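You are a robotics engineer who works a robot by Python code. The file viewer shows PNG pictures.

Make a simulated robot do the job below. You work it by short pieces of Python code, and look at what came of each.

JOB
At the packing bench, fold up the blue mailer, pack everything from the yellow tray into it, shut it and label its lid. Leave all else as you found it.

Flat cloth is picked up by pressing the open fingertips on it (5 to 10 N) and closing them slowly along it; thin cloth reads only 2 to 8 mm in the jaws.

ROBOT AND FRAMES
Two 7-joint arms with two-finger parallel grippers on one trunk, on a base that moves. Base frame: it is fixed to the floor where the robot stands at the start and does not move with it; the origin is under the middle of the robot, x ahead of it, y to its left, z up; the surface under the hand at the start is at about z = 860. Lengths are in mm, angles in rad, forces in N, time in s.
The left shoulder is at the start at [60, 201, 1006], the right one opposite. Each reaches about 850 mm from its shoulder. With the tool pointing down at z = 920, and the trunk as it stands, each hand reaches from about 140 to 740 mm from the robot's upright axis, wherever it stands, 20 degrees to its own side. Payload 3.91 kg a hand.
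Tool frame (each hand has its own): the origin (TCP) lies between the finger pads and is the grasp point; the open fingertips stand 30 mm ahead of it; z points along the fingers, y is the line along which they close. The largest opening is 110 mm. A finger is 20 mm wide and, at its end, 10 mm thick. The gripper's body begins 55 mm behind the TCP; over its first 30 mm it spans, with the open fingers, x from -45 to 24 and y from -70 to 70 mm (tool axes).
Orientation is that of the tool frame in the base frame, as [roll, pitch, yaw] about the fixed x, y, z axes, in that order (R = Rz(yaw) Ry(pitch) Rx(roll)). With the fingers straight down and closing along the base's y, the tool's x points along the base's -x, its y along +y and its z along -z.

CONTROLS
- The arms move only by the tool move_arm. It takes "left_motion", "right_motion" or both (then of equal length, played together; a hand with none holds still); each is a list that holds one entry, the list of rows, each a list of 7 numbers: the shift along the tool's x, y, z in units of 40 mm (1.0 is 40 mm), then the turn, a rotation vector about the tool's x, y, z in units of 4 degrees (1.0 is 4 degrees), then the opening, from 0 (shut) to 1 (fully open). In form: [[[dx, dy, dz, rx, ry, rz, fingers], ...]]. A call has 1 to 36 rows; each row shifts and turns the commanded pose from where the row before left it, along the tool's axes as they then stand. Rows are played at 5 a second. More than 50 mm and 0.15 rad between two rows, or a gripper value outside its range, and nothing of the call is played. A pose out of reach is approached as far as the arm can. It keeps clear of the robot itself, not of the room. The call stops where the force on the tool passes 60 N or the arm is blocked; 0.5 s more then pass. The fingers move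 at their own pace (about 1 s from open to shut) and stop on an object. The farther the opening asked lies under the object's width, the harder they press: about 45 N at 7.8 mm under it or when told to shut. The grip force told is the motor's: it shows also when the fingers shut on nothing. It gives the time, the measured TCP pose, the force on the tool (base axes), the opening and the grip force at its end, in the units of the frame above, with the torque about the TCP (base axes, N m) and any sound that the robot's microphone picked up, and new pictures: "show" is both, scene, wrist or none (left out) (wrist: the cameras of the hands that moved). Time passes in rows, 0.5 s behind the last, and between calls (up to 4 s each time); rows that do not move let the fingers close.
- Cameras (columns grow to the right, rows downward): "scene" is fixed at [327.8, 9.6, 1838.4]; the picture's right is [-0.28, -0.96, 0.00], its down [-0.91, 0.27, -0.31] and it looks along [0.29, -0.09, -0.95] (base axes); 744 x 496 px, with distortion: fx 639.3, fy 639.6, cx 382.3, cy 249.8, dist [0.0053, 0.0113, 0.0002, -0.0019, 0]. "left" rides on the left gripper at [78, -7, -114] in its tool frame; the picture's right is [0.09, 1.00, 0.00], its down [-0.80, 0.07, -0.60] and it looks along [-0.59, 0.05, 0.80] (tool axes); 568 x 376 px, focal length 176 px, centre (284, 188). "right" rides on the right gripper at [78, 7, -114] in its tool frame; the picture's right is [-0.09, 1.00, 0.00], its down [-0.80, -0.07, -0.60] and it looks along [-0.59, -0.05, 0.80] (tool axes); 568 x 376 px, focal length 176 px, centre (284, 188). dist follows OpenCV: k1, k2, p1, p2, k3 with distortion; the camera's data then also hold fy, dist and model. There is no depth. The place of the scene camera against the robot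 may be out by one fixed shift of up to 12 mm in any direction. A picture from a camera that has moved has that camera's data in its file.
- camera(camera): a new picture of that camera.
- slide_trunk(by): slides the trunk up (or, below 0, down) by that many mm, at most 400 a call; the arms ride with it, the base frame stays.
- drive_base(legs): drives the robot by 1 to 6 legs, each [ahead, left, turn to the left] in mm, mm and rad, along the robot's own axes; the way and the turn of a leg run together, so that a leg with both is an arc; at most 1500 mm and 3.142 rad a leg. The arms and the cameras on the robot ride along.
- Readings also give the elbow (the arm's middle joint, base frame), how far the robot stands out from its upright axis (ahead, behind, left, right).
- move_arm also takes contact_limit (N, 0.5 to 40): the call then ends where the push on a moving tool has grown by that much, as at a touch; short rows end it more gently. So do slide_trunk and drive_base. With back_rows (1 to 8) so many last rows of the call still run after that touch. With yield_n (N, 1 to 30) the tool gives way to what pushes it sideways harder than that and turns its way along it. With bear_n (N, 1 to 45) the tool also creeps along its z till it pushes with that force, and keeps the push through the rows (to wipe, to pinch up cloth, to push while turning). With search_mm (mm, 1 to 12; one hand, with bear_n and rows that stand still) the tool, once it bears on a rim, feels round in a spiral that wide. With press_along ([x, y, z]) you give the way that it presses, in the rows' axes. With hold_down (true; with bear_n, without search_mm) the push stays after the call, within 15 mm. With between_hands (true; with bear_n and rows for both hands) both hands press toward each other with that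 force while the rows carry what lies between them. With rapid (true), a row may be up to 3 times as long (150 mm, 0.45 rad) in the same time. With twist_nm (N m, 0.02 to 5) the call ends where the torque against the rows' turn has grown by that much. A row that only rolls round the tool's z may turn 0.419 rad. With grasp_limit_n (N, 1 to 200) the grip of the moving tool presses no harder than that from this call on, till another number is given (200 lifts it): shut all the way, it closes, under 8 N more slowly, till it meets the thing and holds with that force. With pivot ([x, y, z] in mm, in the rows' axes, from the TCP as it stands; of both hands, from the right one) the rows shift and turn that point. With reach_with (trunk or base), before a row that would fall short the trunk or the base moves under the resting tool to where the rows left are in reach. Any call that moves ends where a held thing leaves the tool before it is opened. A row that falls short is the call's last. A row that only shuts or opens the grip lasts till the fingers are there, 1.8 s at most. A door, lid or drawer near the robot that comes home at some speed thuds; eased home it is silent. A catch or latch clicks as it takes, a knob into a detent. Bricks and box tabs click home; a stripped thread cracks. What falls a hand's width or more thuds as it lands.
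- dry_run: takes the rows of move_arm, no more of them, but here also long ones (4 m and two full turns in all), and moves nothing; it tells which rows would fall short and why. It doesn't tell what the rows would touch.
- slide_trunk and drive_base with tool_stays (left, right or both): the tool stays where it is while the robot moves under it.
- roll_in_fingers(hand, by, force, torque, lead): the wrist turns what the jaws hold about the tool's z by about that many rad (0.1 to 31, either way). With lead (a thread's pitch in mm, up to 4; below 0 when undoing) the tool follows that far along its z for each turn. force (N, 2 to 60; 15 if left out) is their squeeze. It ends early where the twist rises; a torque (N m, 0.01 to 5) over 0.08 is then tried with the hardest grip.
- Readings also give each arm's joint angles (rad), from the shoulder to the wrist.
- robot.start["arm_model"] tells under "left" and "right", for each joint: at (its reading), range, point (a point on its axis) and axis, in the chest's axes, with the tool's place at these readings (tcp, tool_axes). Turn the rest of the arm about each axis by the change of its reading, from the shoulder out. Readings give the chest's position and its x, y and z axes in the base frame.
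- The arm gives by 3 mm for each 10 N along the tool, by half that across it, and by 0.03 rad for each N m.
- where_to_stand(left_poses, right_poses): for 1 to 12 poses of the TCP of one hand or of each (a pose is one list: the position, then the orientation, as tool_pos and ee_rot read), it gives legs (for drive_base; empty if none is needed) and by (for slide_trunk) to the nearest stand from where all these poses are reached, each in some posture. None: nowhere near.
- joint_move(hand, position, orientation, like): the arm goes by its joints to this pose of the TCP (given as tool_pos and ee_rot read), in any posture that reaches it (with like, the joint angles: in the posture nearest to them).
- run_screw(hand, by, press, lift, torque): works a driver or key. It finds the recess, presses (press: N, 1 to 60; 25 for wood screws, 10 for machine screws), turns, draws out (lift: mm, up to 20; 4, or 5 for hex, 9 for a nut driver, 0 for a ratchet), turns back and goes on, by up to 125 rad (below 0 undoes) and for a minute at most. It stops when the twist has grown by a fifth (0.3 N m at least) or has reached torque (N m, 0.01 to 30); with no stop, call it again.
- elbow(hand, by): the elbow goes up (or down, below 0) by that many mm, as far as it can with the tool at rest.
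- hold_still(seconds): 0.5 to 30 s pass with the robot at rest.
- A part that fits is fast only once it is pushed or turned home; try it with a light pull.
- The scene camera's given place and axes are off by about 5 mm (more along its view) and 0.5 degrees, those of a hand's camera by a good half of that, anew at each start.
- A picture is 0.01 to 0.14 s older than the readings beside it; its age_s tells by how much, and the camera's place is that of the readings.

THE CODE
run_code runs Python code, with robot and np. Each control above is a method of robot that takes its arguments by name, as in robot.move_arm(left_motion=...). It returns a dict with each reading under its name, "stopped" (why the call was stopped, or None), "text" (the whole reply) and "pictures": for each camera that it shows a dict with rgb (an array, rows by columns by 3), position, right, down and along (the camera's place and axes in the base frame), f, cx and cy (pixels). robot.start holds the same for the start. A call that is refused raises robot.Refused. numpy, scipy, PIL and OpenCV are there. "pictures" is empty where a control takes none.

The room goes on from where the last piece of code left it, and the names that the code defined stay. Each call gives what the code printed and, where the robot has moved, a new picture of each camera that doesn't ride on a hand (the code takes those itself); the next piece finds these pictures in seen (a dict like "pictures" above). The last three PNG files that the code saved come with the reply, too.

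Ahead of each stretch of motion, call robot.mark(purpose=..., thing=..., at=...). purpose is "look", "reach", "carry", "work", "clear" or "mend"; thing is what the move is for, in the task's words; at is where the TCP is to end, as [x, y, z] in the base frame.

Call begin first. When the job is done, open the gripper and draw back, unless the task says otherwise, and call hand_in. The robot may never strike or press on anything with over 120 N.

Request:
begin()

```text
The code runs in /workdir/runs/start0.
clock: 0.0
left_tool_pos: [509.3, 298.0, 1071.9]
left_ee_rot: [-3.141, -0.003, 3.141]
left_ft_force: [0.3, 0.6, -0.4]
left_moment: [-0.01, 0.03, -0.01]
left_grip_width: 109.6
left_grasp_force: 0.1
left_joint angles: [-0.033, 0.415, -0.038, 1.218, -0.335, 1.51, 0.019]
left_elbow: [197.2, 303.8, 1297.3]
right_tool_pos: [418.2, -154.5, 993.7]
right_ee_rot: [-3.141, -0.002, 3.14]
right_ft_force: [-0.3, -0.2, -1.0]
right_moment: [-0.01, -0.02, 0.0]
right_grip_width: 110.1
right_grasp_force: 0.0
right_joint angles: [-0.283, 0.309, 0.023, 1.787, -0.37, 1.18, 0.469]
right_elbow: [162.0, -285.1, 1318.7]
trunk travel left (down, up): [-450.0, 140.0]
robot x, y, heading: [-0.8, 0.8, -0.007]
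stands out: [555.0, 287.0, 367.0, 353.0]
chest position: [1.1, 0.3, 1006.5]
chest axes: [[1.0, 0.0, -0.0018], [0.0, 1.0, -0.0003], [0.0018, 0.0003, 1.0]]
at 0 s; pictures: scene
```

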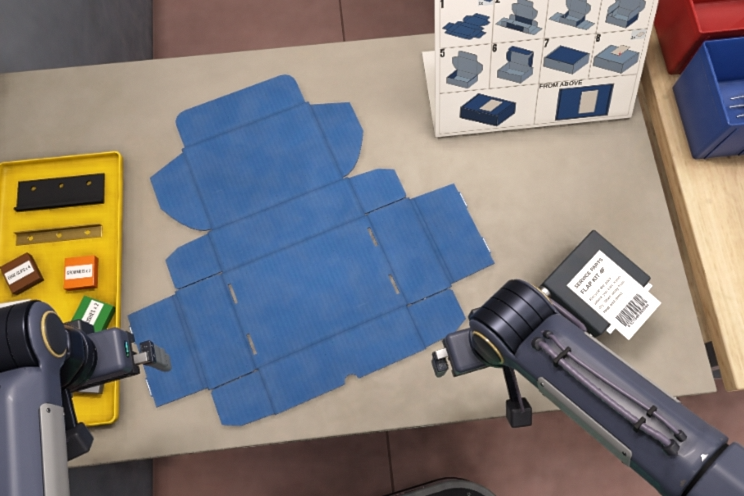

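```python
import numpy as np, cv2
from PIL import Image
print(robot.start.keys())
print(robot.start['arm_model'])
def save(p,name,scale=1,crop=None):
    im=p['rgb']
    if crop: im=im[crop[1]:crop[3],crop[0]:crop[2]]
    im=Image.fromarray(im)
    im=im.resize((int(im.width*scale),int(im.height*scale)),Image.LANCZOS)
    im.save(name)
S=robot.camera(camera='scene')
print(S.keys()); print(S['text'])
sc=S['pictures']['scene']
print({k:v for k,v in sc.items() if k!='rgb'})
L=robot.camera(camera='left')['pictures']['left']
R=robot.camera(camera='right')['pictures']['right']
save(sc,'s.png',2.2)
save(L,'l.png',2.5); save(R,'r.png',2.5)
```

```text
dict_keys(['stopped', 'text', 'clock', 'left_tool_pos', 'left_ee_rot', 'left_ft_force', 'left_moment', 'left_grip_width', 'left_grasp_force', 'left_joint angles', 'left_elbow', 'right_tool_pos', 'right_ee_rot', 'right_ft_force', 'right_moment', 'right_grip_width', 'right_grasp_force', 'right_joint angles', 'right_elbow', 'trunk travel left (down, up)', 'robot x, y, heading', 'stands out', 'chest position', 'chest axes', 'pictures', 'arm_model'])
{'left': {'at': [-0.03351, 0.41626, -0.0377, 1.21894, -0.33545, 1.50901, 0.02007], 'range': [[-2.25147, 2.25147], [-1.46608, 2.05949], [-2.56563, 2.56563], [0.03491, 2.6529], [-2.86234, 2.86234], [-2.00713, 2.00713], [-3.00197, 3.00197]], 'point': [[58.4, 146.0, -150.8], [58.2, 201.1, 0.4], [99.0, 231.6, 88.1], [194.2, 302.8, 292.6], [293.9, 300.8, 286.7], [505.6, 296.5, 274.2], [505.8, 296.5, 204.2]], 'axis': [[-0.0017, 0.3427, 0.9395], [0.0341, 0.9389, -0.3424], [-0.4025, -0.3007, -0.8646], [-0.0005, 0.9446, -0.3283], [-0.9981, 0.02, 0.0591], [0.0201, 0.9998, 0.0003], [-0.0027, -0.0003, 1.0]], 'slides': [False, False, False, False, False, False, False], 'tcp': [506.2, 296.6, 69.2], 'tool_axes':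 [[-1.0, 0.0001, -0.0027], [0.0001, 1.0, 0.0003], [0.0027, 0.0003, -1.0]]}, 'right': {'at': [-0.28344, 0.30962, 0.02217, 1.78652, -0.36949, 1.17914, 0.47019], 'range': [[-2.25147, 2.25147], [-1.46608, 2.05949], [-2.56563, 2.56563], [0.03491, 2.6529], [-2.86234, 2.86234], [-2.00713, 2.00713], [-3.00197, 3.00197]], 'point': [[58.4, -146.4, -150.9], [58.2, -201.7, 0.3], [87.7, -226.7, 94.0], [156.5, -285.1, 312.7], [238.8, -243.3, 274.8], [413.9, -154.4, 194.3], [414.1, -154.4, 124.3]], 'axis': [[0.0017, 0.3431, -0.9393], [-0.2803, 0.9018, 0.3289], [0.2909, -0.2467, 0.9244], [-0.3005, 0.8937, 0.3331], [0.825, 0.4188, -0.3795], [-0.4531, 0.8915, -0.001], [0.0027, 0.0002, -1.0]], 'slides': [False, False, False, False, False, False, False], 'tcp': [414.4, -154.4, -10.7], 'tool_axes': [[-1.0, 0.0001, -0.0027], [0.0001, 1.0, 0.0002], [0.0027, 0.0002, -1.0]]}}
dict_keys(['stopped', 'text', 'taken', 'pictures'])
taken
{'position': array([ 327.8,    9.6, 1838.4]), 'right': array([-0.28, -0.96,  0.  ]), 'down': array([-0.9138,  0.2665, -0.3064]), 'along': array([ 0.2941, -0.0858, -0.9519]), 'f': 639.3, 'cx': 382.3, 'cy': 249.8, 'fy': 639.6, 'dist': array([ 0.0053,  0.0113,  0.0002, -0.0019,  0.    ]), 'model': 'radial', 'age_s': 0.05}
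at 0 s; pictures: s.png, l.png, r.png
```

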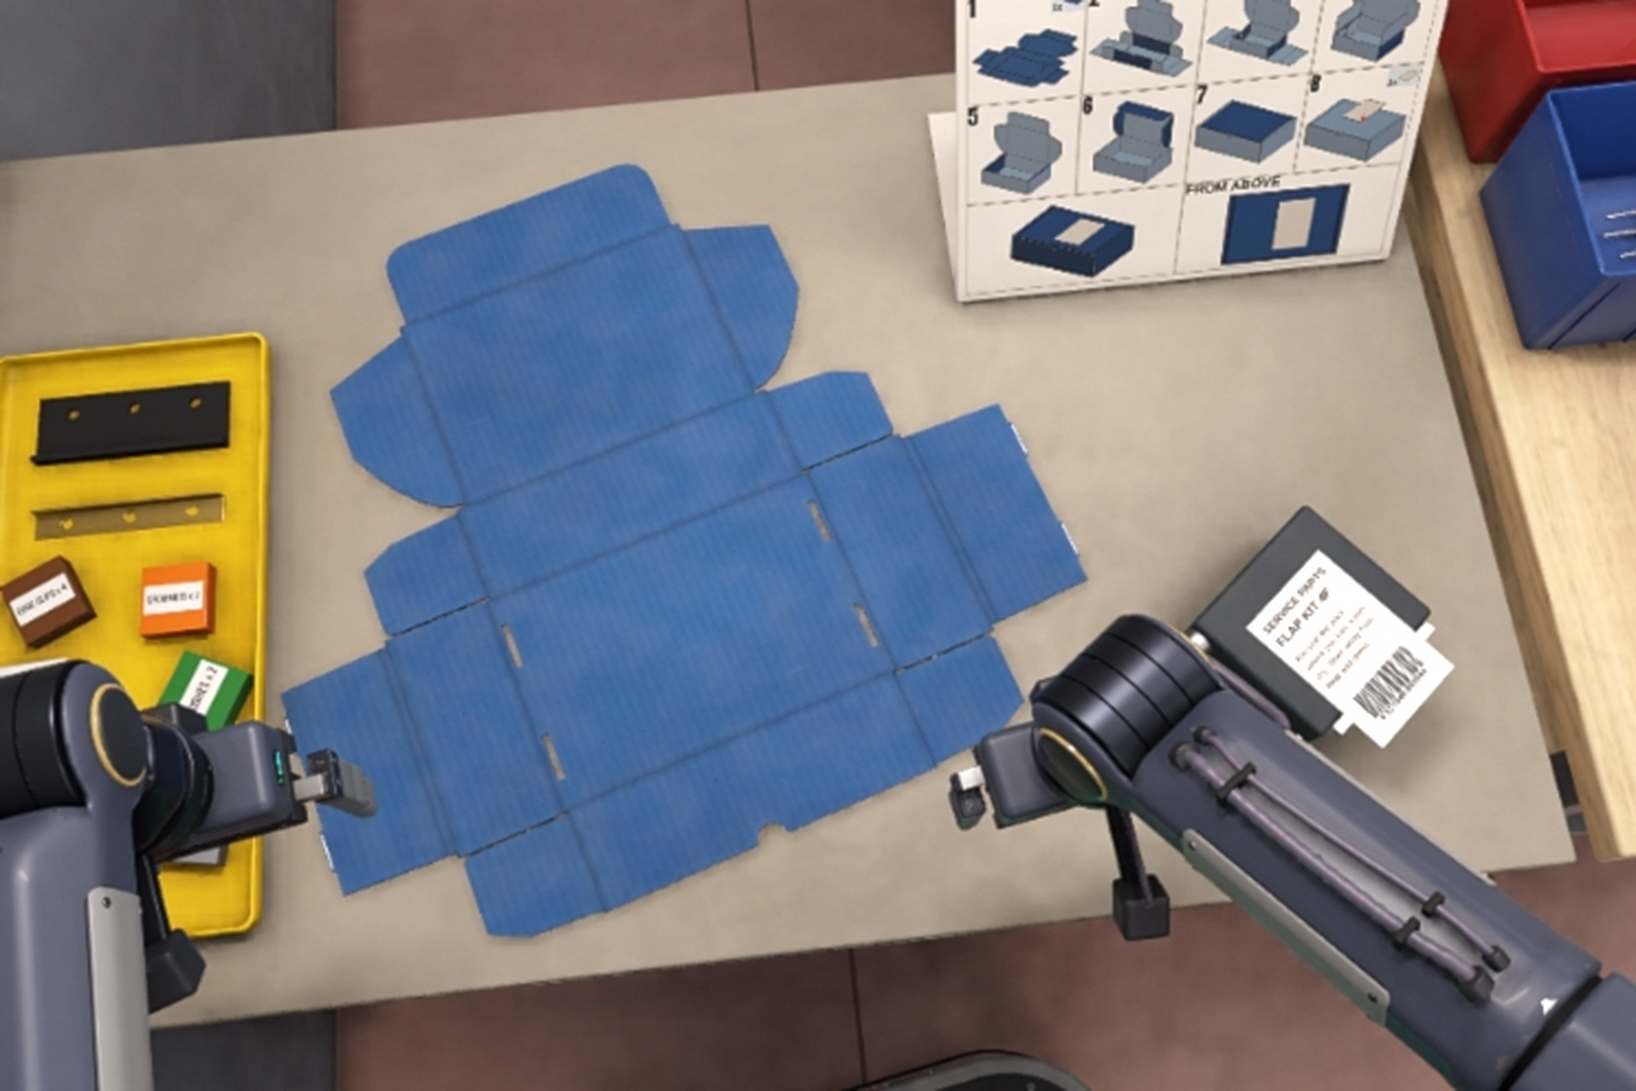

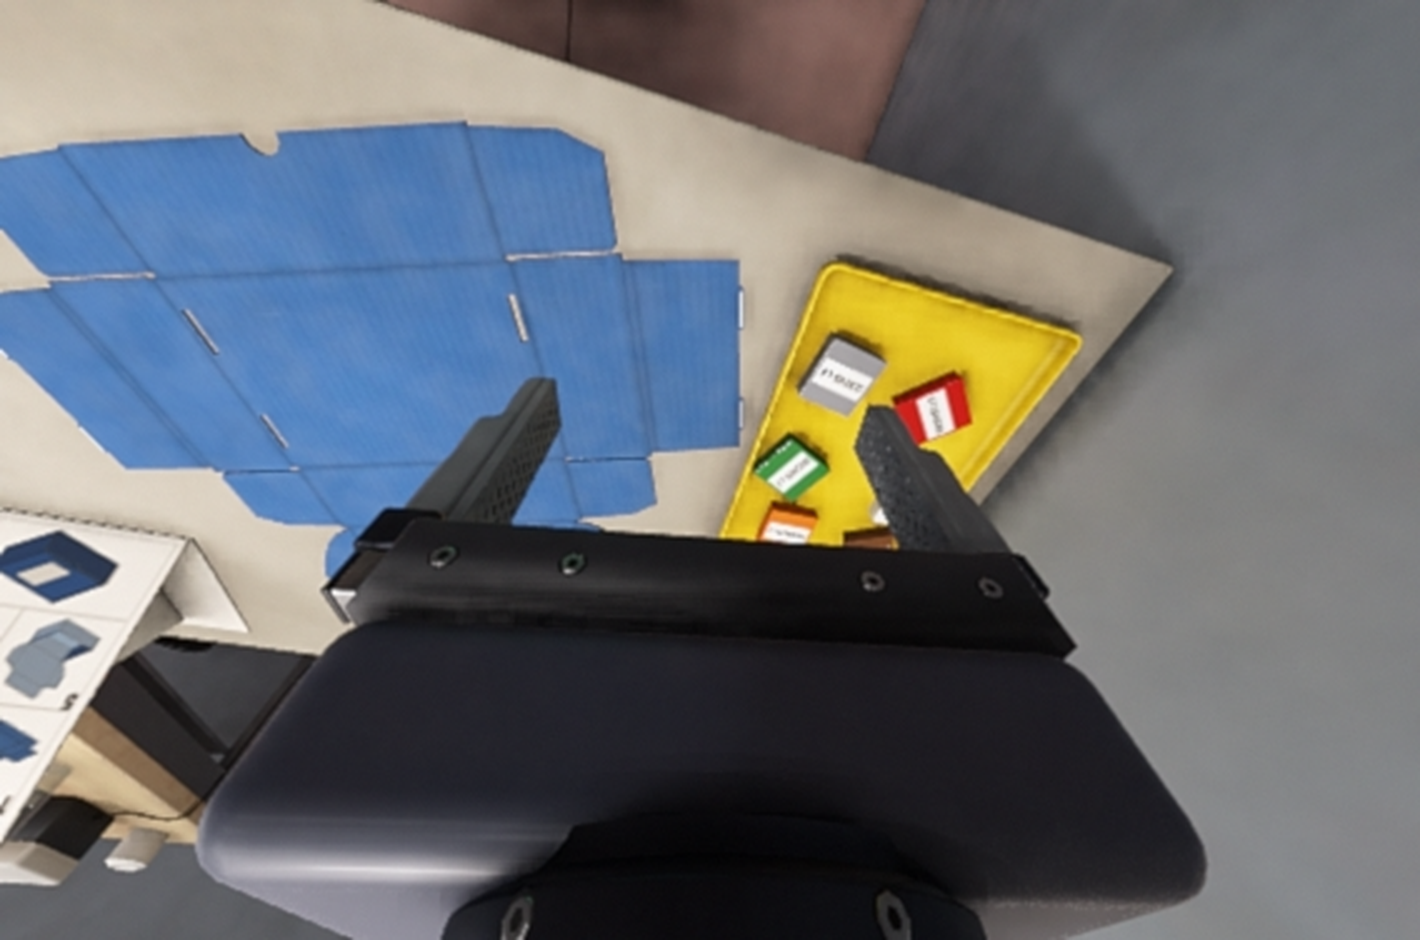

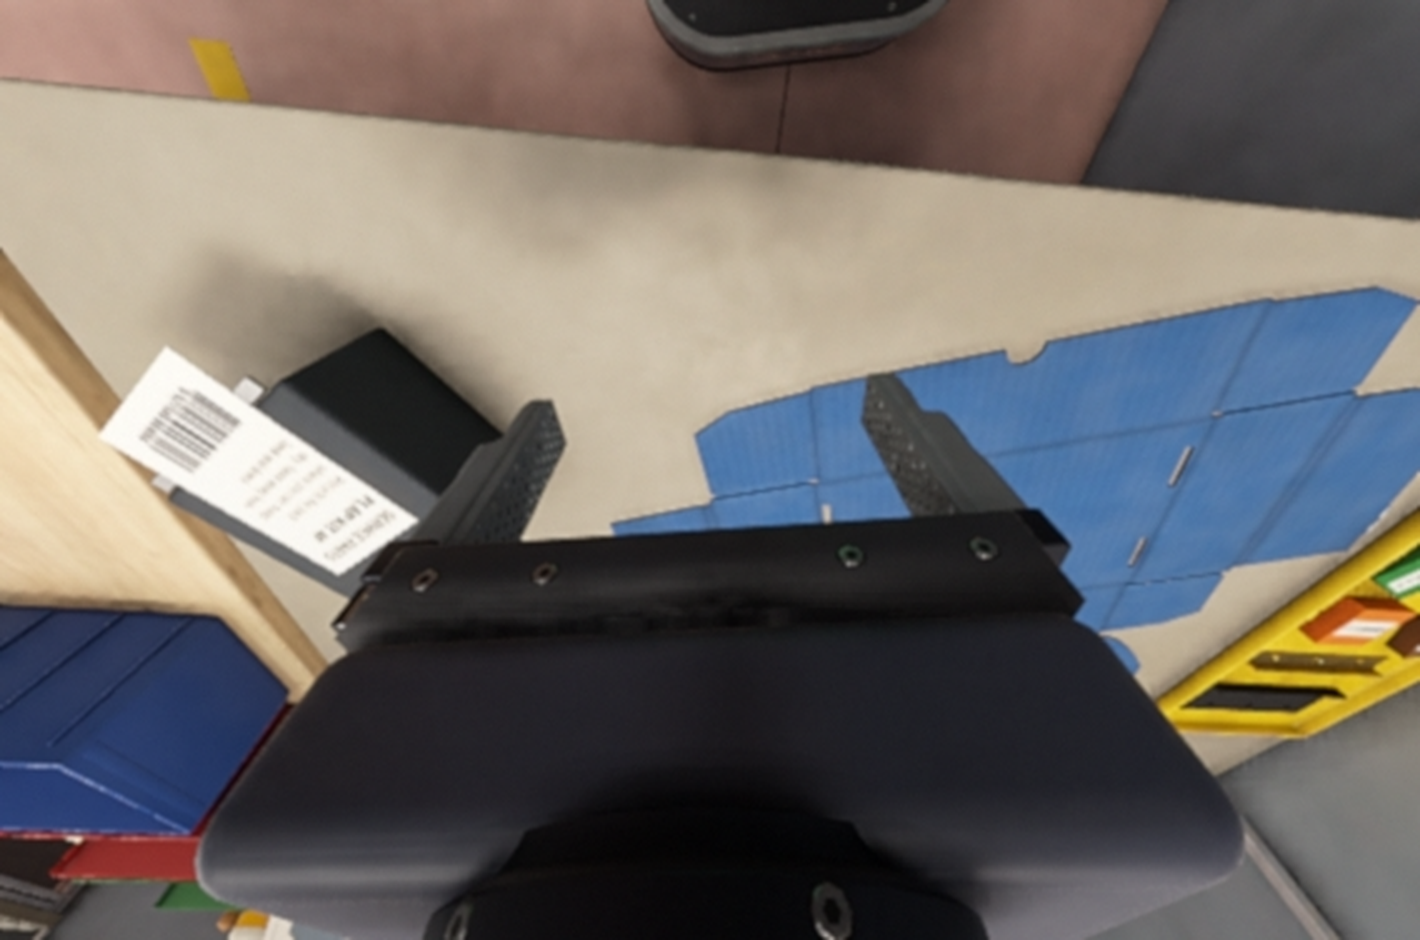

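```python
save(sc,'card.png',6,(420,0,670,145))
# rectify scene onto table plane
def proj(p,X):
    X=np.atleast_2d(np.array(X,float))-p['position']
    x=X@p['right']; y=X@p['down']; z=X@p['along']
    x=x/z;y=y/z
    if 'dist' in p:
        k1,k2,p1,p2,k3=p['dist']; r2=x*x+y*y
        f=1+k1*r2+k2*r2**2+k3*r2**3
        x,y=x*f+2*p1*x*y+p2*(r2+2*x*x), y*f+p1*(r2+2*y*y)+2*p2*x*y
    return np.stack([p['cx']+p['f']*x,p['cy']+p.get('fy',p['f'])*y],-1)
def ray(p,u,v):
    if 'dist' in p:
        K=np.array([[p['f'],0,p['cx']],[0,p.get('fy',p['f']),p['cy']],[0,0,1]])
        x,y=cv2.undistortPoints(np.array([[[u,v]]],float),K,np.array(p['dist'],float))[0,0]
    else: x,y=(u-p['cx'])/p['f'],(v-p['cy'])/p['f']
    d=p['along']+x*p['right']+y*p['down']
    return d/np.linalg.norm(d)
def onz(p,u,v,z):
    d=ray(p,u,v); return p['position']+d*(z-p['position'][2])/d[2]
def ortho(p,z,xr,yr,s=2,name=None,grid=50):
    xs=np.arange(xr[1],xr[0],-1/s); ys=np.arange(yr[1],yr[0],-1/s)
    Y,X=np.meshgrid(ys,xs)
    P=np.stack([X.ravel(),Y.ravel(),np.full(X.size,z)],-1)
    uv=proj(p,P).astype(np.float32)
    im=cv2.remap(p['rgb'],uv[:,0].reshape(X.shape),uv[:,1].reshape(X.shape),cv2.INTER_CUBIC)
    im=im.copy()
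    if grid:
        for x in range(int(np.ceil(xr[0]/grid))*grid,xr[1],grid):
            r=int((xr[1]-x)*s); cv2.line(im,(0,r),(12,r),(255,0,0),1); cv2.putText(im,str(x),(14,r+4),0,0.45,(255,0,0),1)
            for y in range(int(np.ceil(yr[0]/grid))*grid,yr[1],grid):
                c=int((yr[1]-y)*s); cv2.drawMarker(im,(c,r),(255,0,0),0,5,1)
        for y in range(int(np.ceil(yr[0]/grid))*grid,yr[1],grid):
            c=int((yr[1]-y)*s); cv2.putText(im,str(y),(c-12,14),0,0.45,(255,0,0),1)
    if name: Image.fromarray(im).save(name)
    return im
_=ortho(sc,860,(250,1000),(-500,560),1.6,'o.png')
```

```text
at 0 s; pictures: card.png, o.png
```

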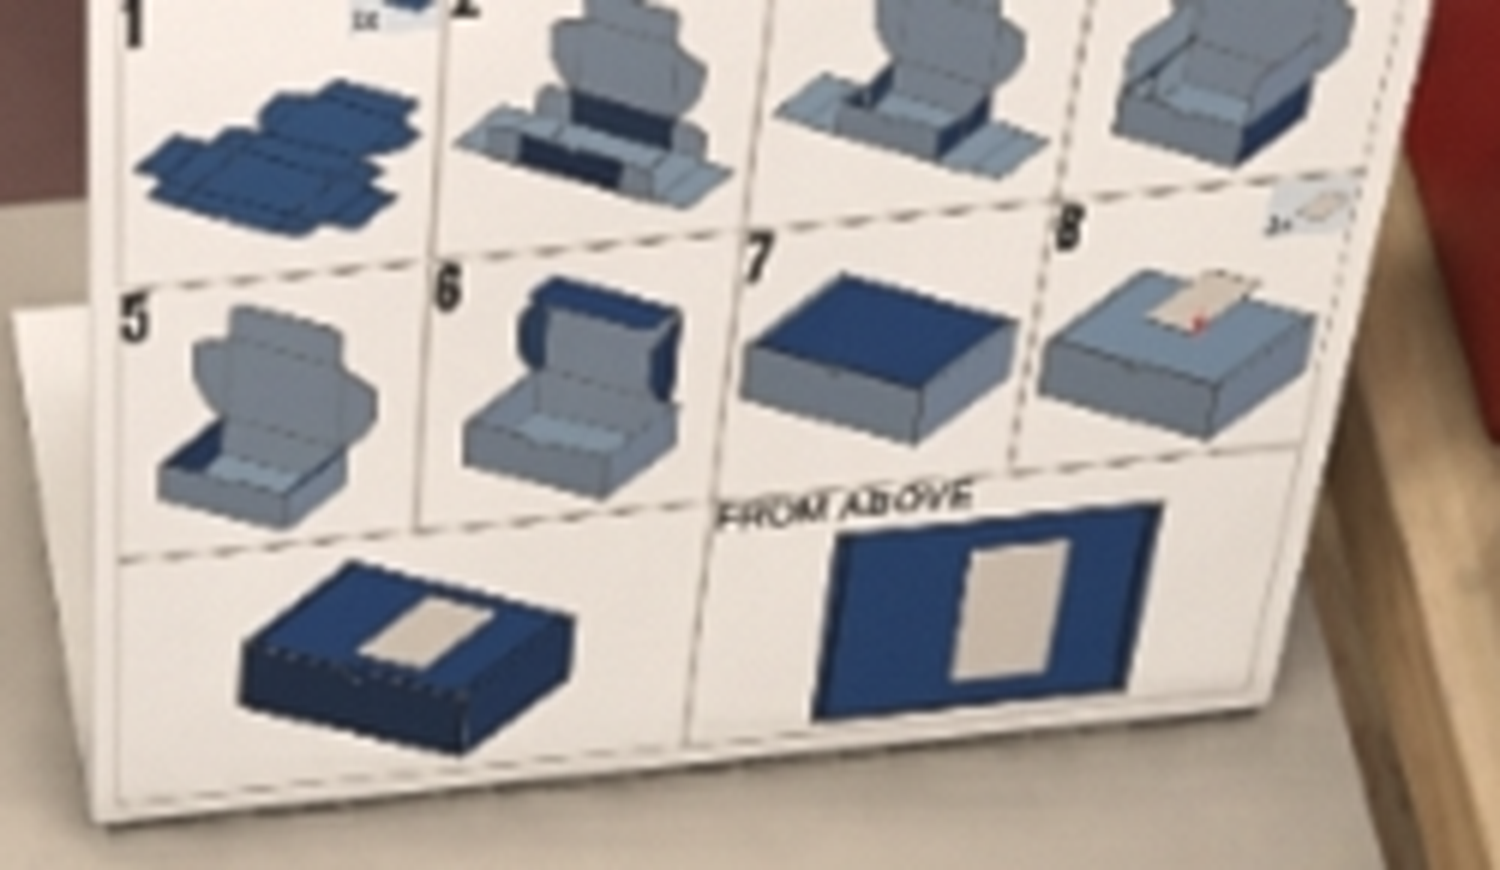

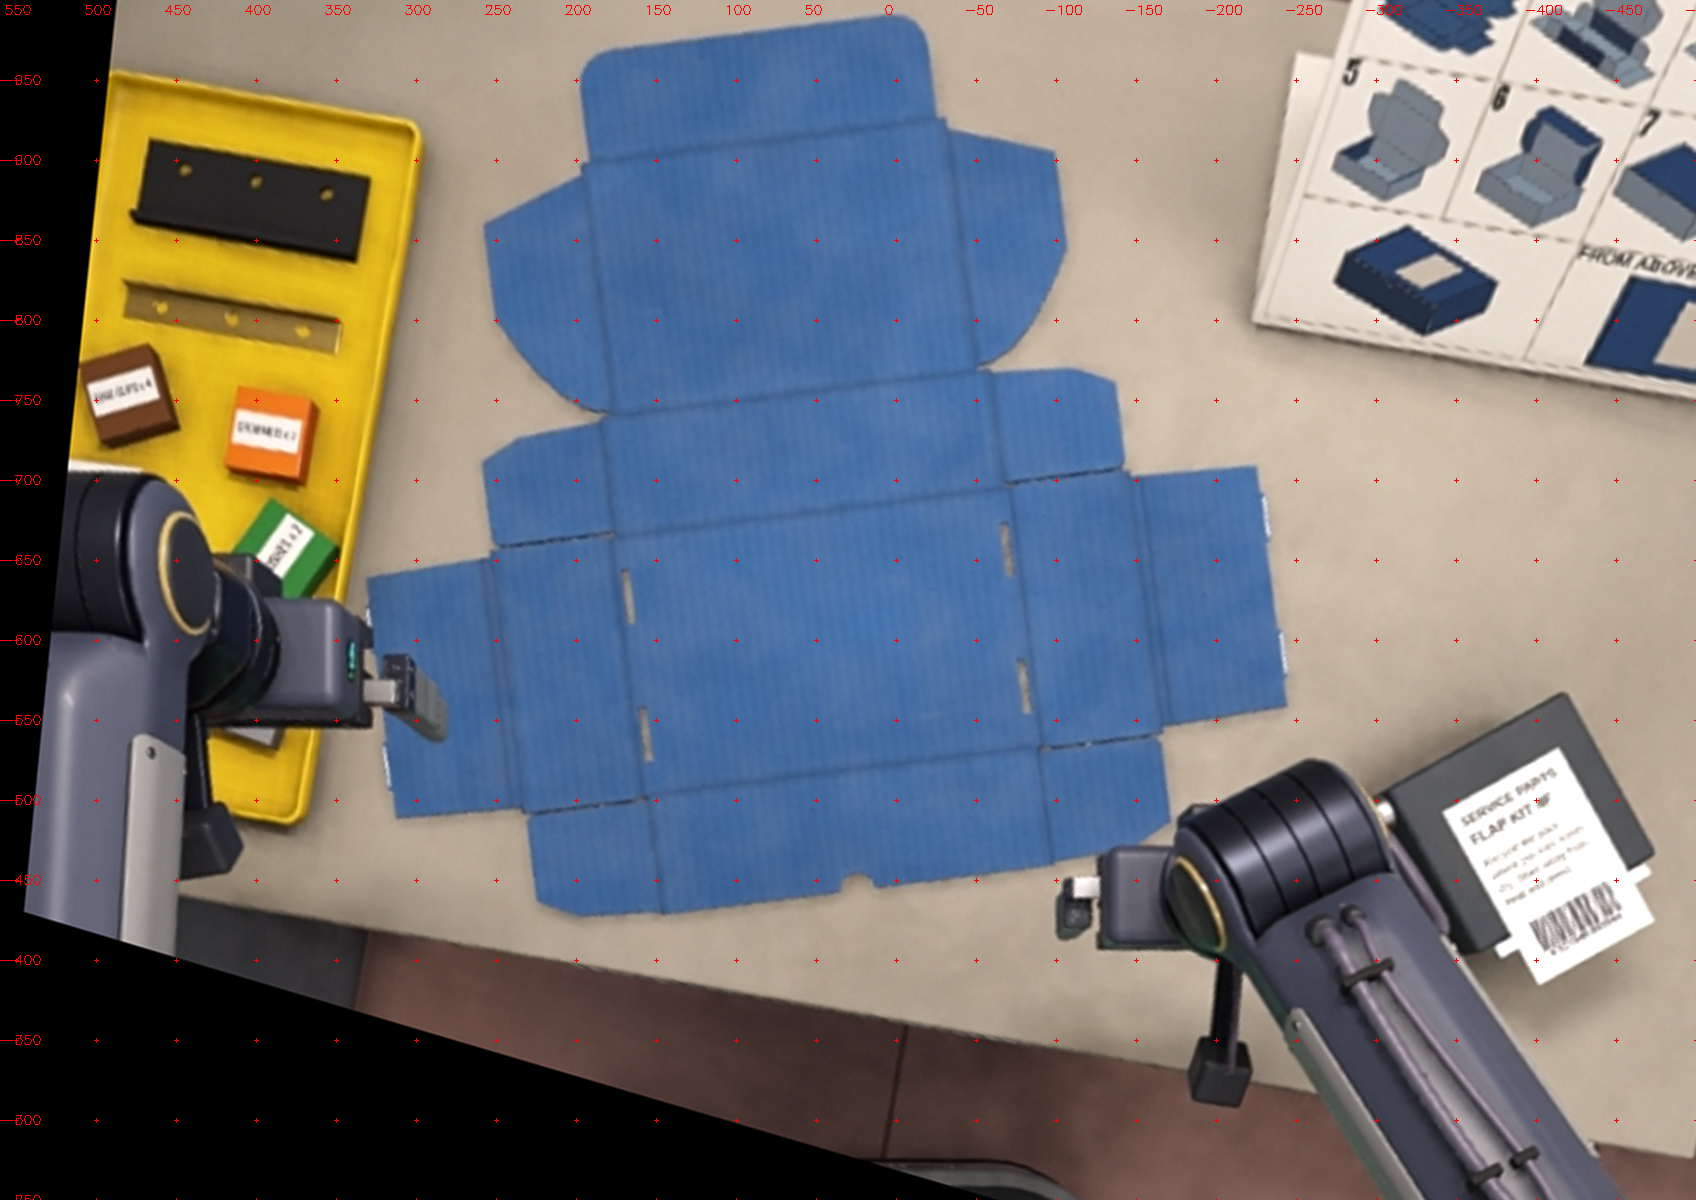

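```python
def orthoB(p,z,o,th,ur,vr,s=2,name=None,grid=25):
    eu=np.array([np.cos(th),np.sin(th),0]); ev=np.array([-np.sin(th),np.cos(th),0])
    us=np.arange(ur[1],ur[0],-1/s); vs=np.arange(vr[1],vr[0],-1/s)
    V,U=np.meshgrid(vs,us)
    P=np.array([o[0],o[1],z])+U.ravel()[:,None]*eu+V.ravel()[:,None]*ev
    uv=proj(p,P).astype(np.float32)
    behind=((P-p['position'])@p['along'])<1
    uv[behind]=-100
    im=cv2.remap(p['rgb'],uv[:,0].reshape(U.shape),uv[:,1].reshape(U.shape),cv2.INTER_CUBIC).copy()
    if grid:
        for x in range(int(np.ceil(ur[0]/grid))*grid,ur[1],grid):
            r=int(round((ur[1]-x)*s)); cv2.putText(im,str(x),(2,r+4),0,0.4,(255,0,0),1)
            for y in range(int(np.ceil(vr[0]/grid))*grid,vr[1],grid):
                c=int(round((vr[1]-y)*s)); cv2.drawMarker(im,(c,r),(255,0,0),0,3,1)
        for y in range(int(np.ceil(vr[0]/grid))*grid,vr[1],grid):
            c=int(round((vr[1]-y)*s)); cv2.putText(im,str(y),(c-12,14),0,0.4,(255,0,0),1)
    if name: Image.fromarray(im).save(name)
    return im
o=(599,44); th=np.radians(7.1)
orthoB(sc,860,o,th,(-180,420),(-310,310),2.5,'o.png')
orthoB(L,860,o,th,(-180,260),(-310,310),2.5,'ol.png')
orthoB(R,860,o,th,(-180,260),(-310,310),2.5,'or.png')
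for p in (L,R): print({k:v for k,v in p.items() if k!='rgb'})
```

```text
{'position': array([ 430.9,  289.9, 1187.2]), 'right': array([-0.0887,  0.996 , -0.0013]), 'down': array([0.8016, 0.0722, 0.5935]), 'along': array([ 0.5913,  0.0517, -0.8048]), 'f': 176.5, 'cx': 284.0, 'cy': 188.0, 'age_s': 0.055}
{'position': array([ 339.3, -148.1, 1107.7]), 'right': array([0.0884, 0.9961, 0.0018]), 'down': array([ 0.8018, -0.0722,  0.5932]), 'along': array([ 0.5909, -0.051 , -0.805 ]), 'f': 176.5, 'cx': 284.0, 'cy': 188.0, 'age_s': 0.034}
at 0 s; pictures: o.png, ol.png, or.png
```

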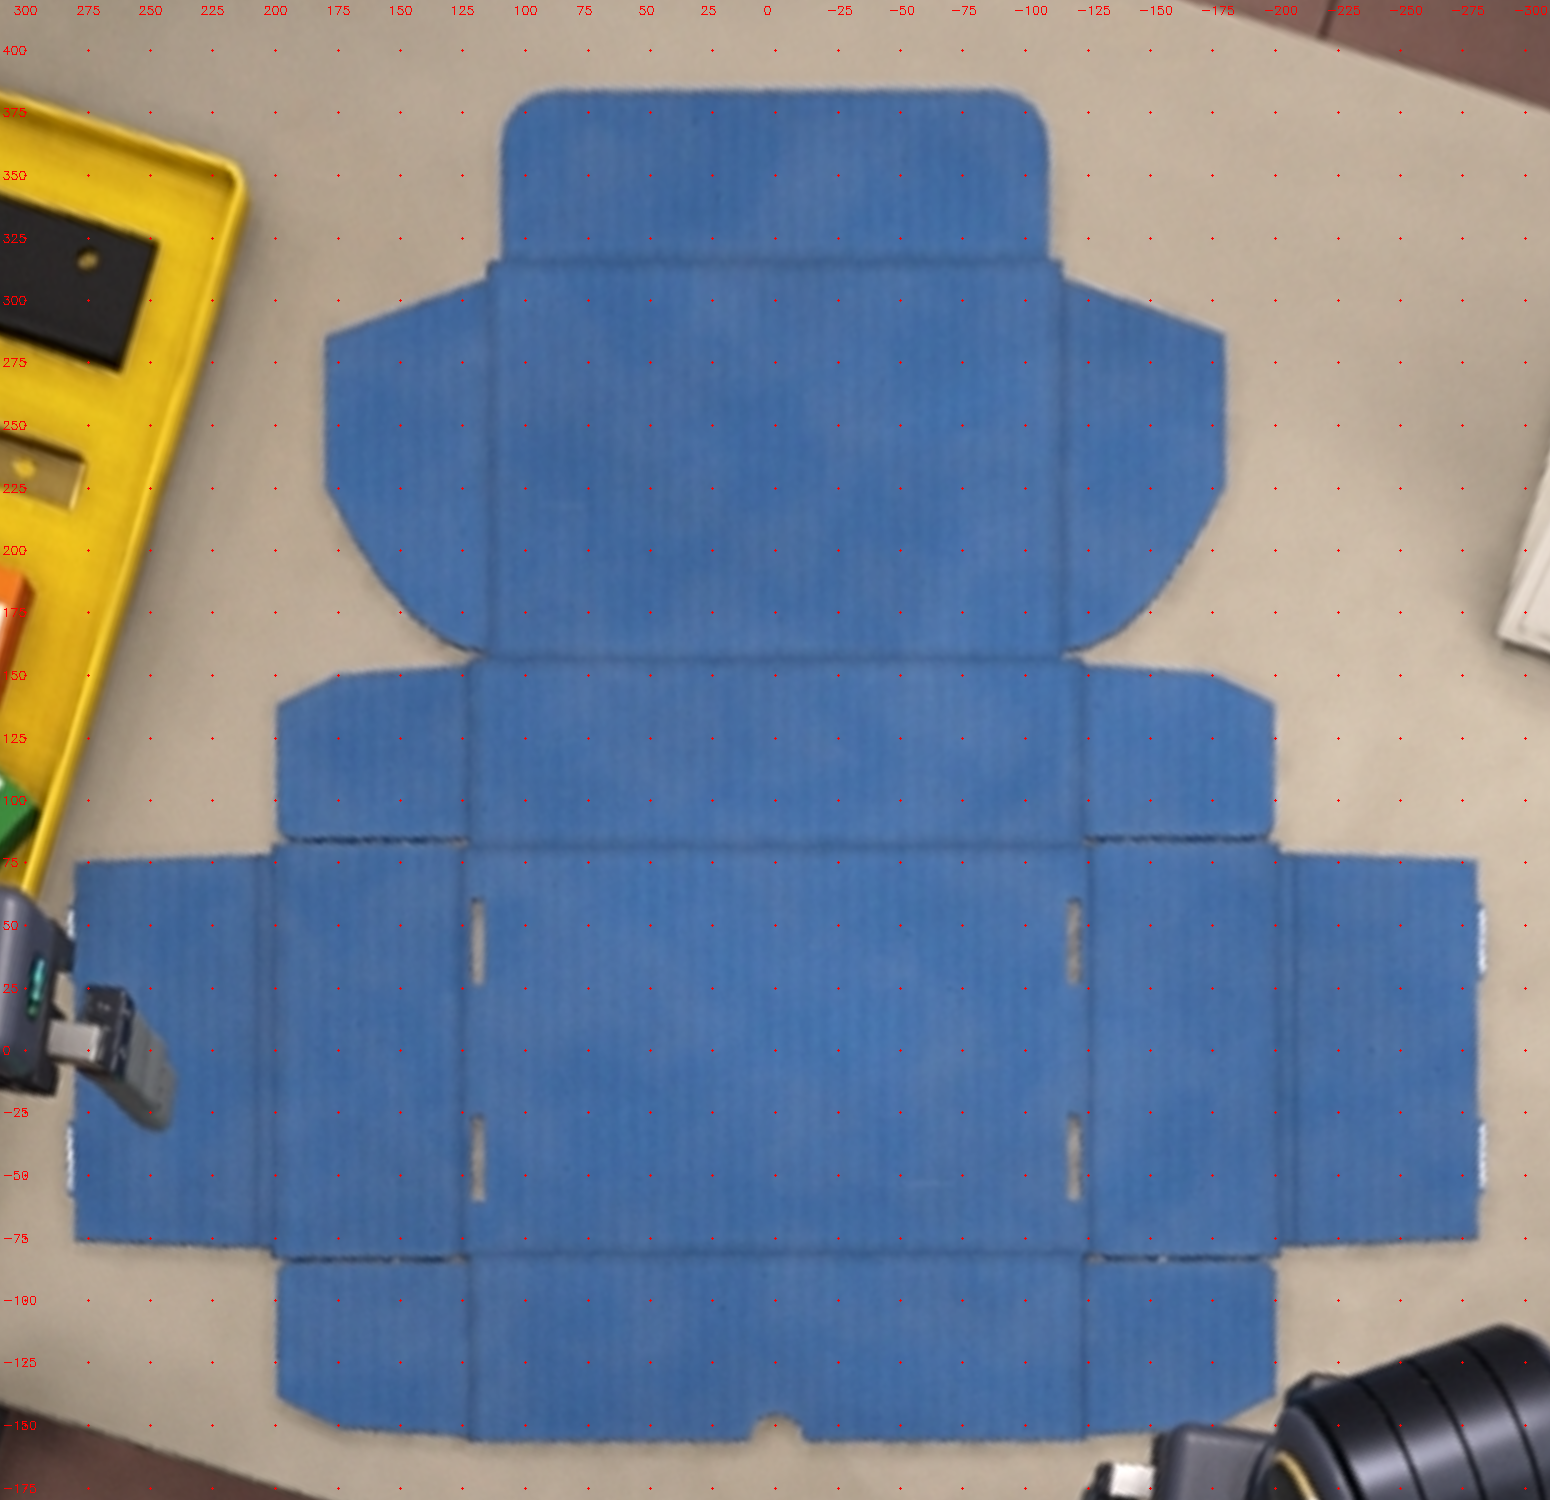

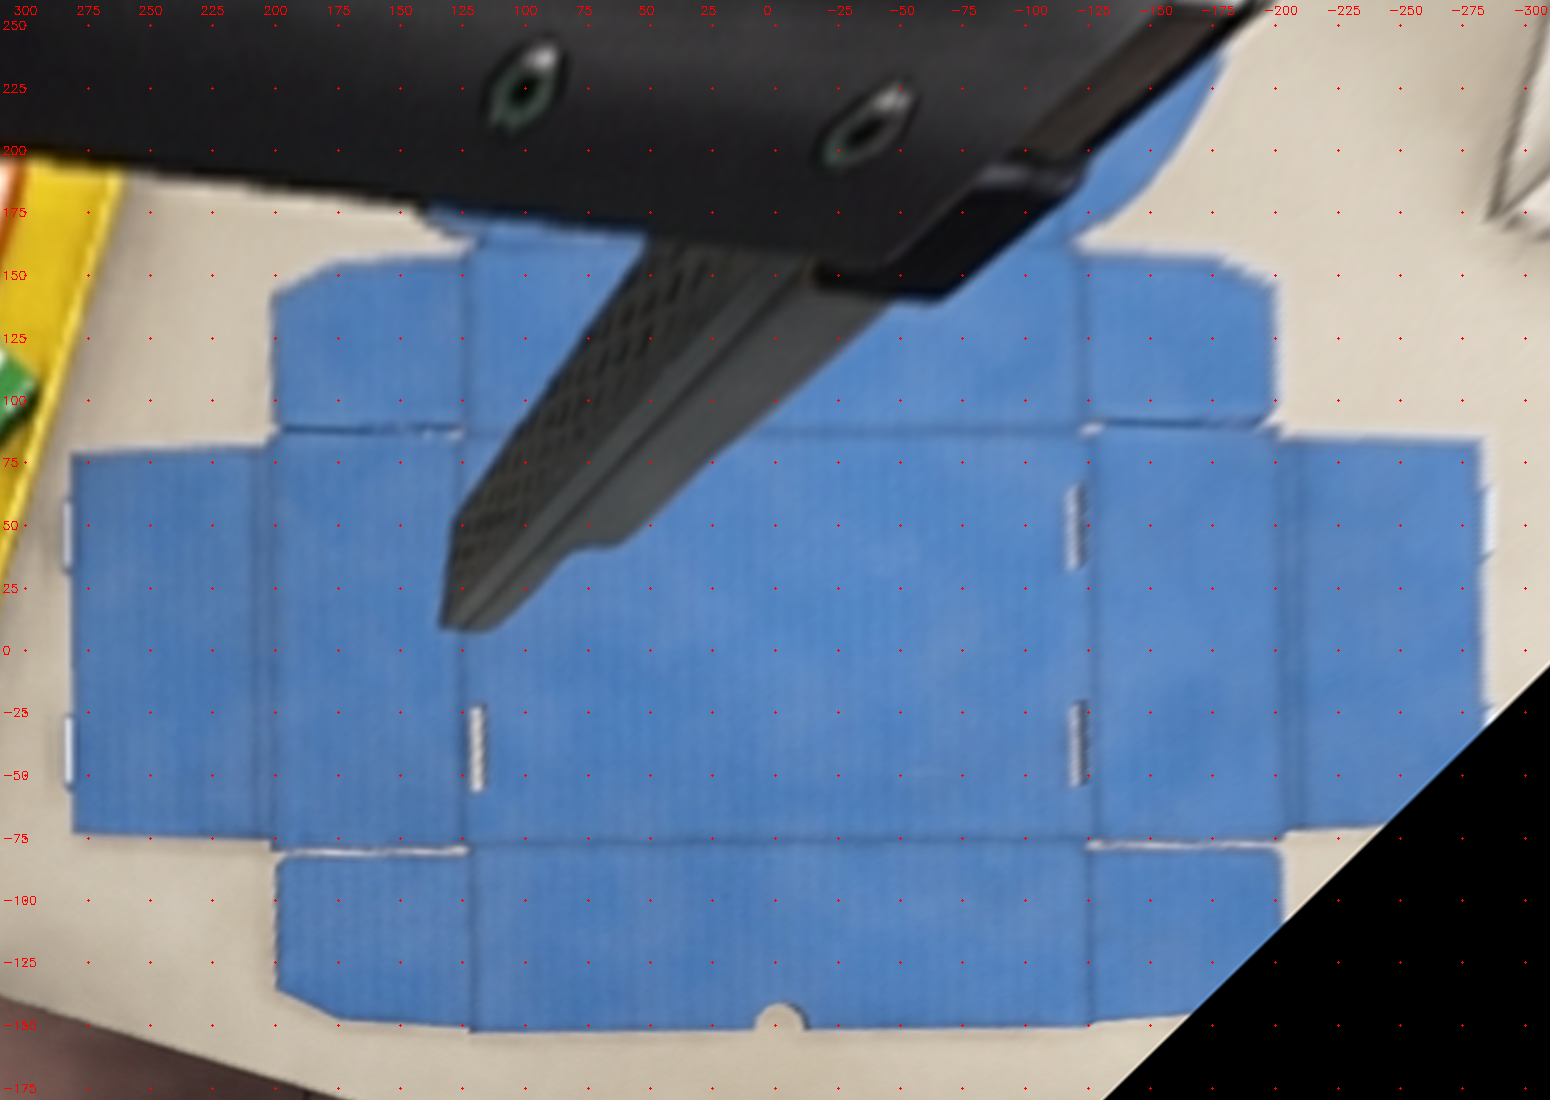

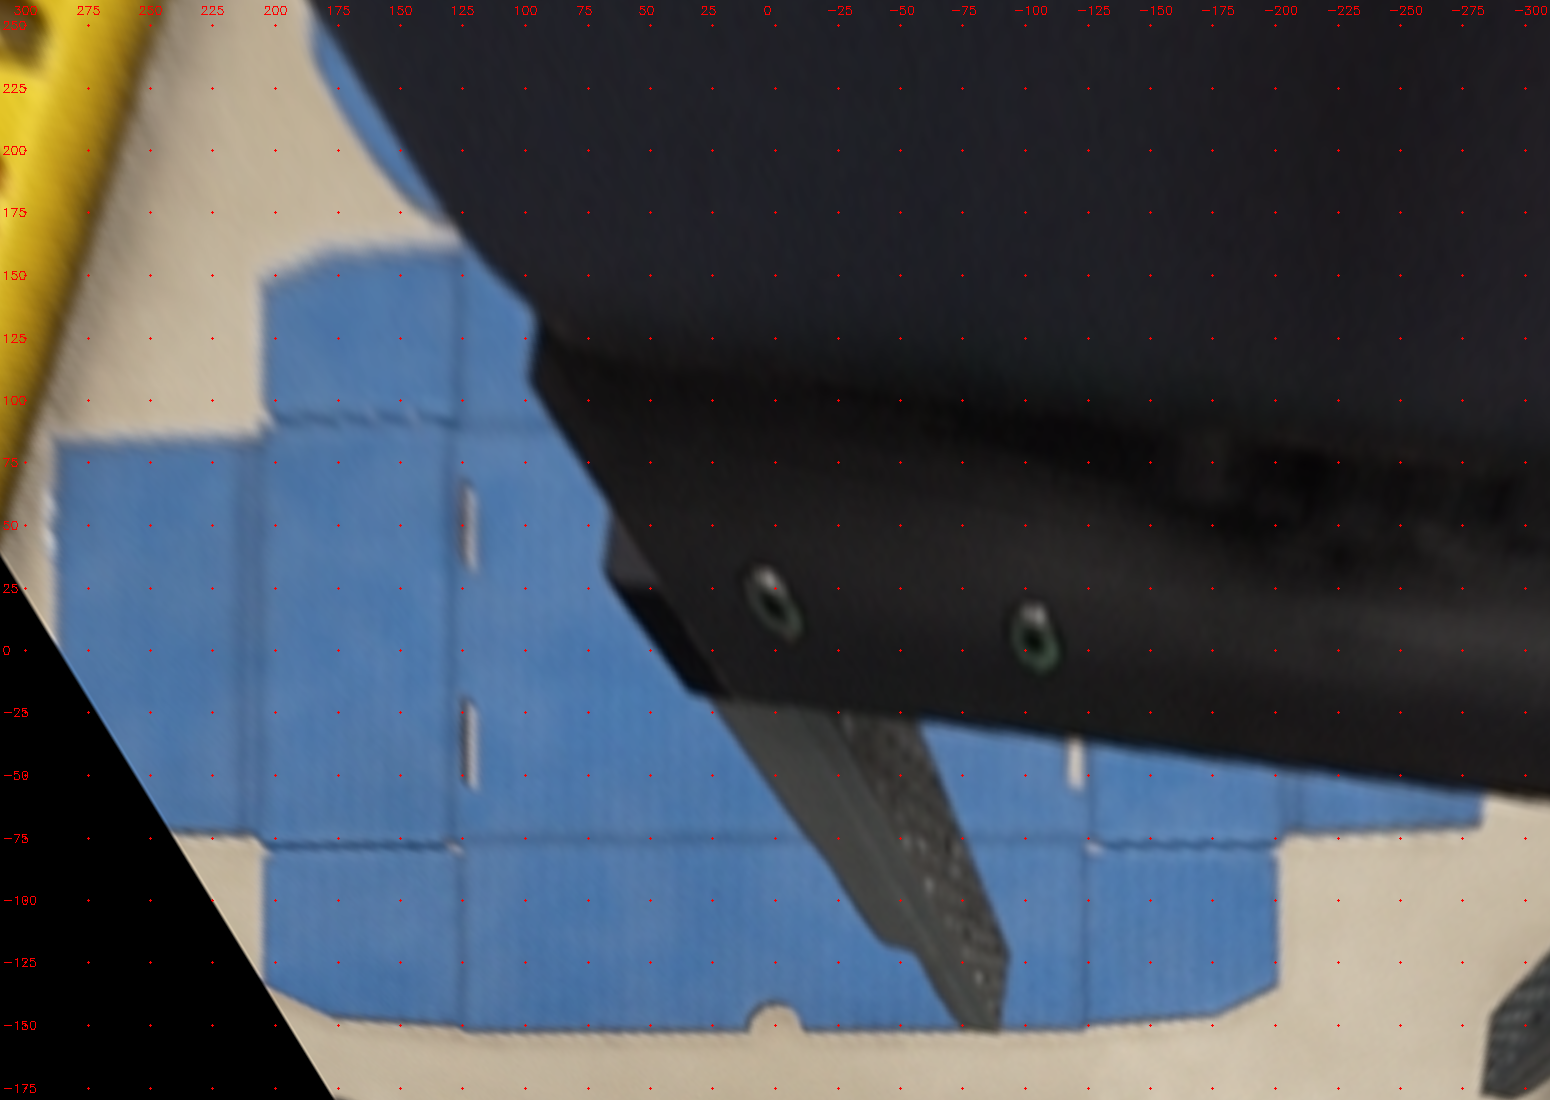

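```python
from scipy.spatial.transform import Rotation as Rot
def Rm(rpy): return Rot.from_euler('xyz',rpy).as_matrix()
st=robot.start
def tri(obs):
    A=np.zeros((3,3));b=np.zeros(3)
    for p,u,v in obs:
        d=ray(p,u,v); M=np.eye(3)-np.outer(d,d); A+=M; b+=M@p['position']
    X=np.linalg.solve(A,b)
    return X,[np.round(proj(p,X)[0]-[u,v],1) for p,u,v in obs]
def planeview(p,O,ea,eb,ar,br,s,grid=10):
    a=np.arange(ar[0],ar[1],1/s); b=np.arange(br[0],br[1],1/s)
    A,B=np.meshgrid(a,b)
    P=O+A.ravel()[:,None]*ea+B.ravel()[:,None]*eb
    uv=proj(p,P).astype(np.float32)
    uv[((P-p['position'])@p['along'])<1]=-100
    im=cv2.remap(p['rgb'],uv[:,0].reshape(A.shape),uv[:,1].reshape(A.shape),cv2.INTER_CUBIC).copy()
    if grid:
        for x in range(int(np.ceil(ar[0]/grid))*grid,int(ar[1]),grid):
            c=int(round((x-ar[0])*s)); cv2.putText(im,str(x),(c-10,12),0,0.4,(255,0,0),1)
            for y in range(int(np.ceil(br[0]/grid))*grid,int(br[1]),grid):
                r=int(round((y-br[0])*s)); cv2.drawMarker(im,(c,r),(255,0,0),0,3,1)
        for y in range(int(np.ceil(br[0]/grid))*grid,int(br[1]),grid):
            r=int(round((y-br[0])*s)); cv2.putText(im,str(y),(1,r+4),0,0.4,(255,0,0),1)
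    return im
Rr=Rm(st['right_ee_rot']); pr=np.array(st['right_tool_pos'])
def gam(p,g=0.55):
    q=dict(p); q['rgb']=(255*(p['rgb']/255.)**g).astype(np.uint8); return q
Rg=gam(R)
a=planeview(Rg,pr+Rr[:,1]*55,Rr[:,0],Rr[:,2],(-30,30),(-70,45),7)
b=planeview(Rg,pr-Rr[:,1]*55,Rr[:,0],Rr[:,2],(-30,30),(-70,45),7)
c=planeview(Rg,pr+Rr[:,0]*10,Rr[:,1],Rr[:,2],(-95,-35),(-70,45),7)
d=planeview(Rg,pr+Rr[:,0]*10,Rr[:,1],Rr[:,2],(35,95),(-70,45),7)
Image.fromarray(np.hstack([a,b,c,d])).save('f.png')
save(gam(L),'l.png',5,(120,120,440,280))
save(gam(sc,0.7),'s.png',6,(0,280,220,480))
print(tri([(sc,455,478),(R,305,28)]))
```

```text
(array([ 273.81250935, -102.43364593,  614.39124564]), [array([ -5.1, -10.3]), array([ -1.8, -12.7])])
at 0 s; pictures: f.png, l.png, s.png
```

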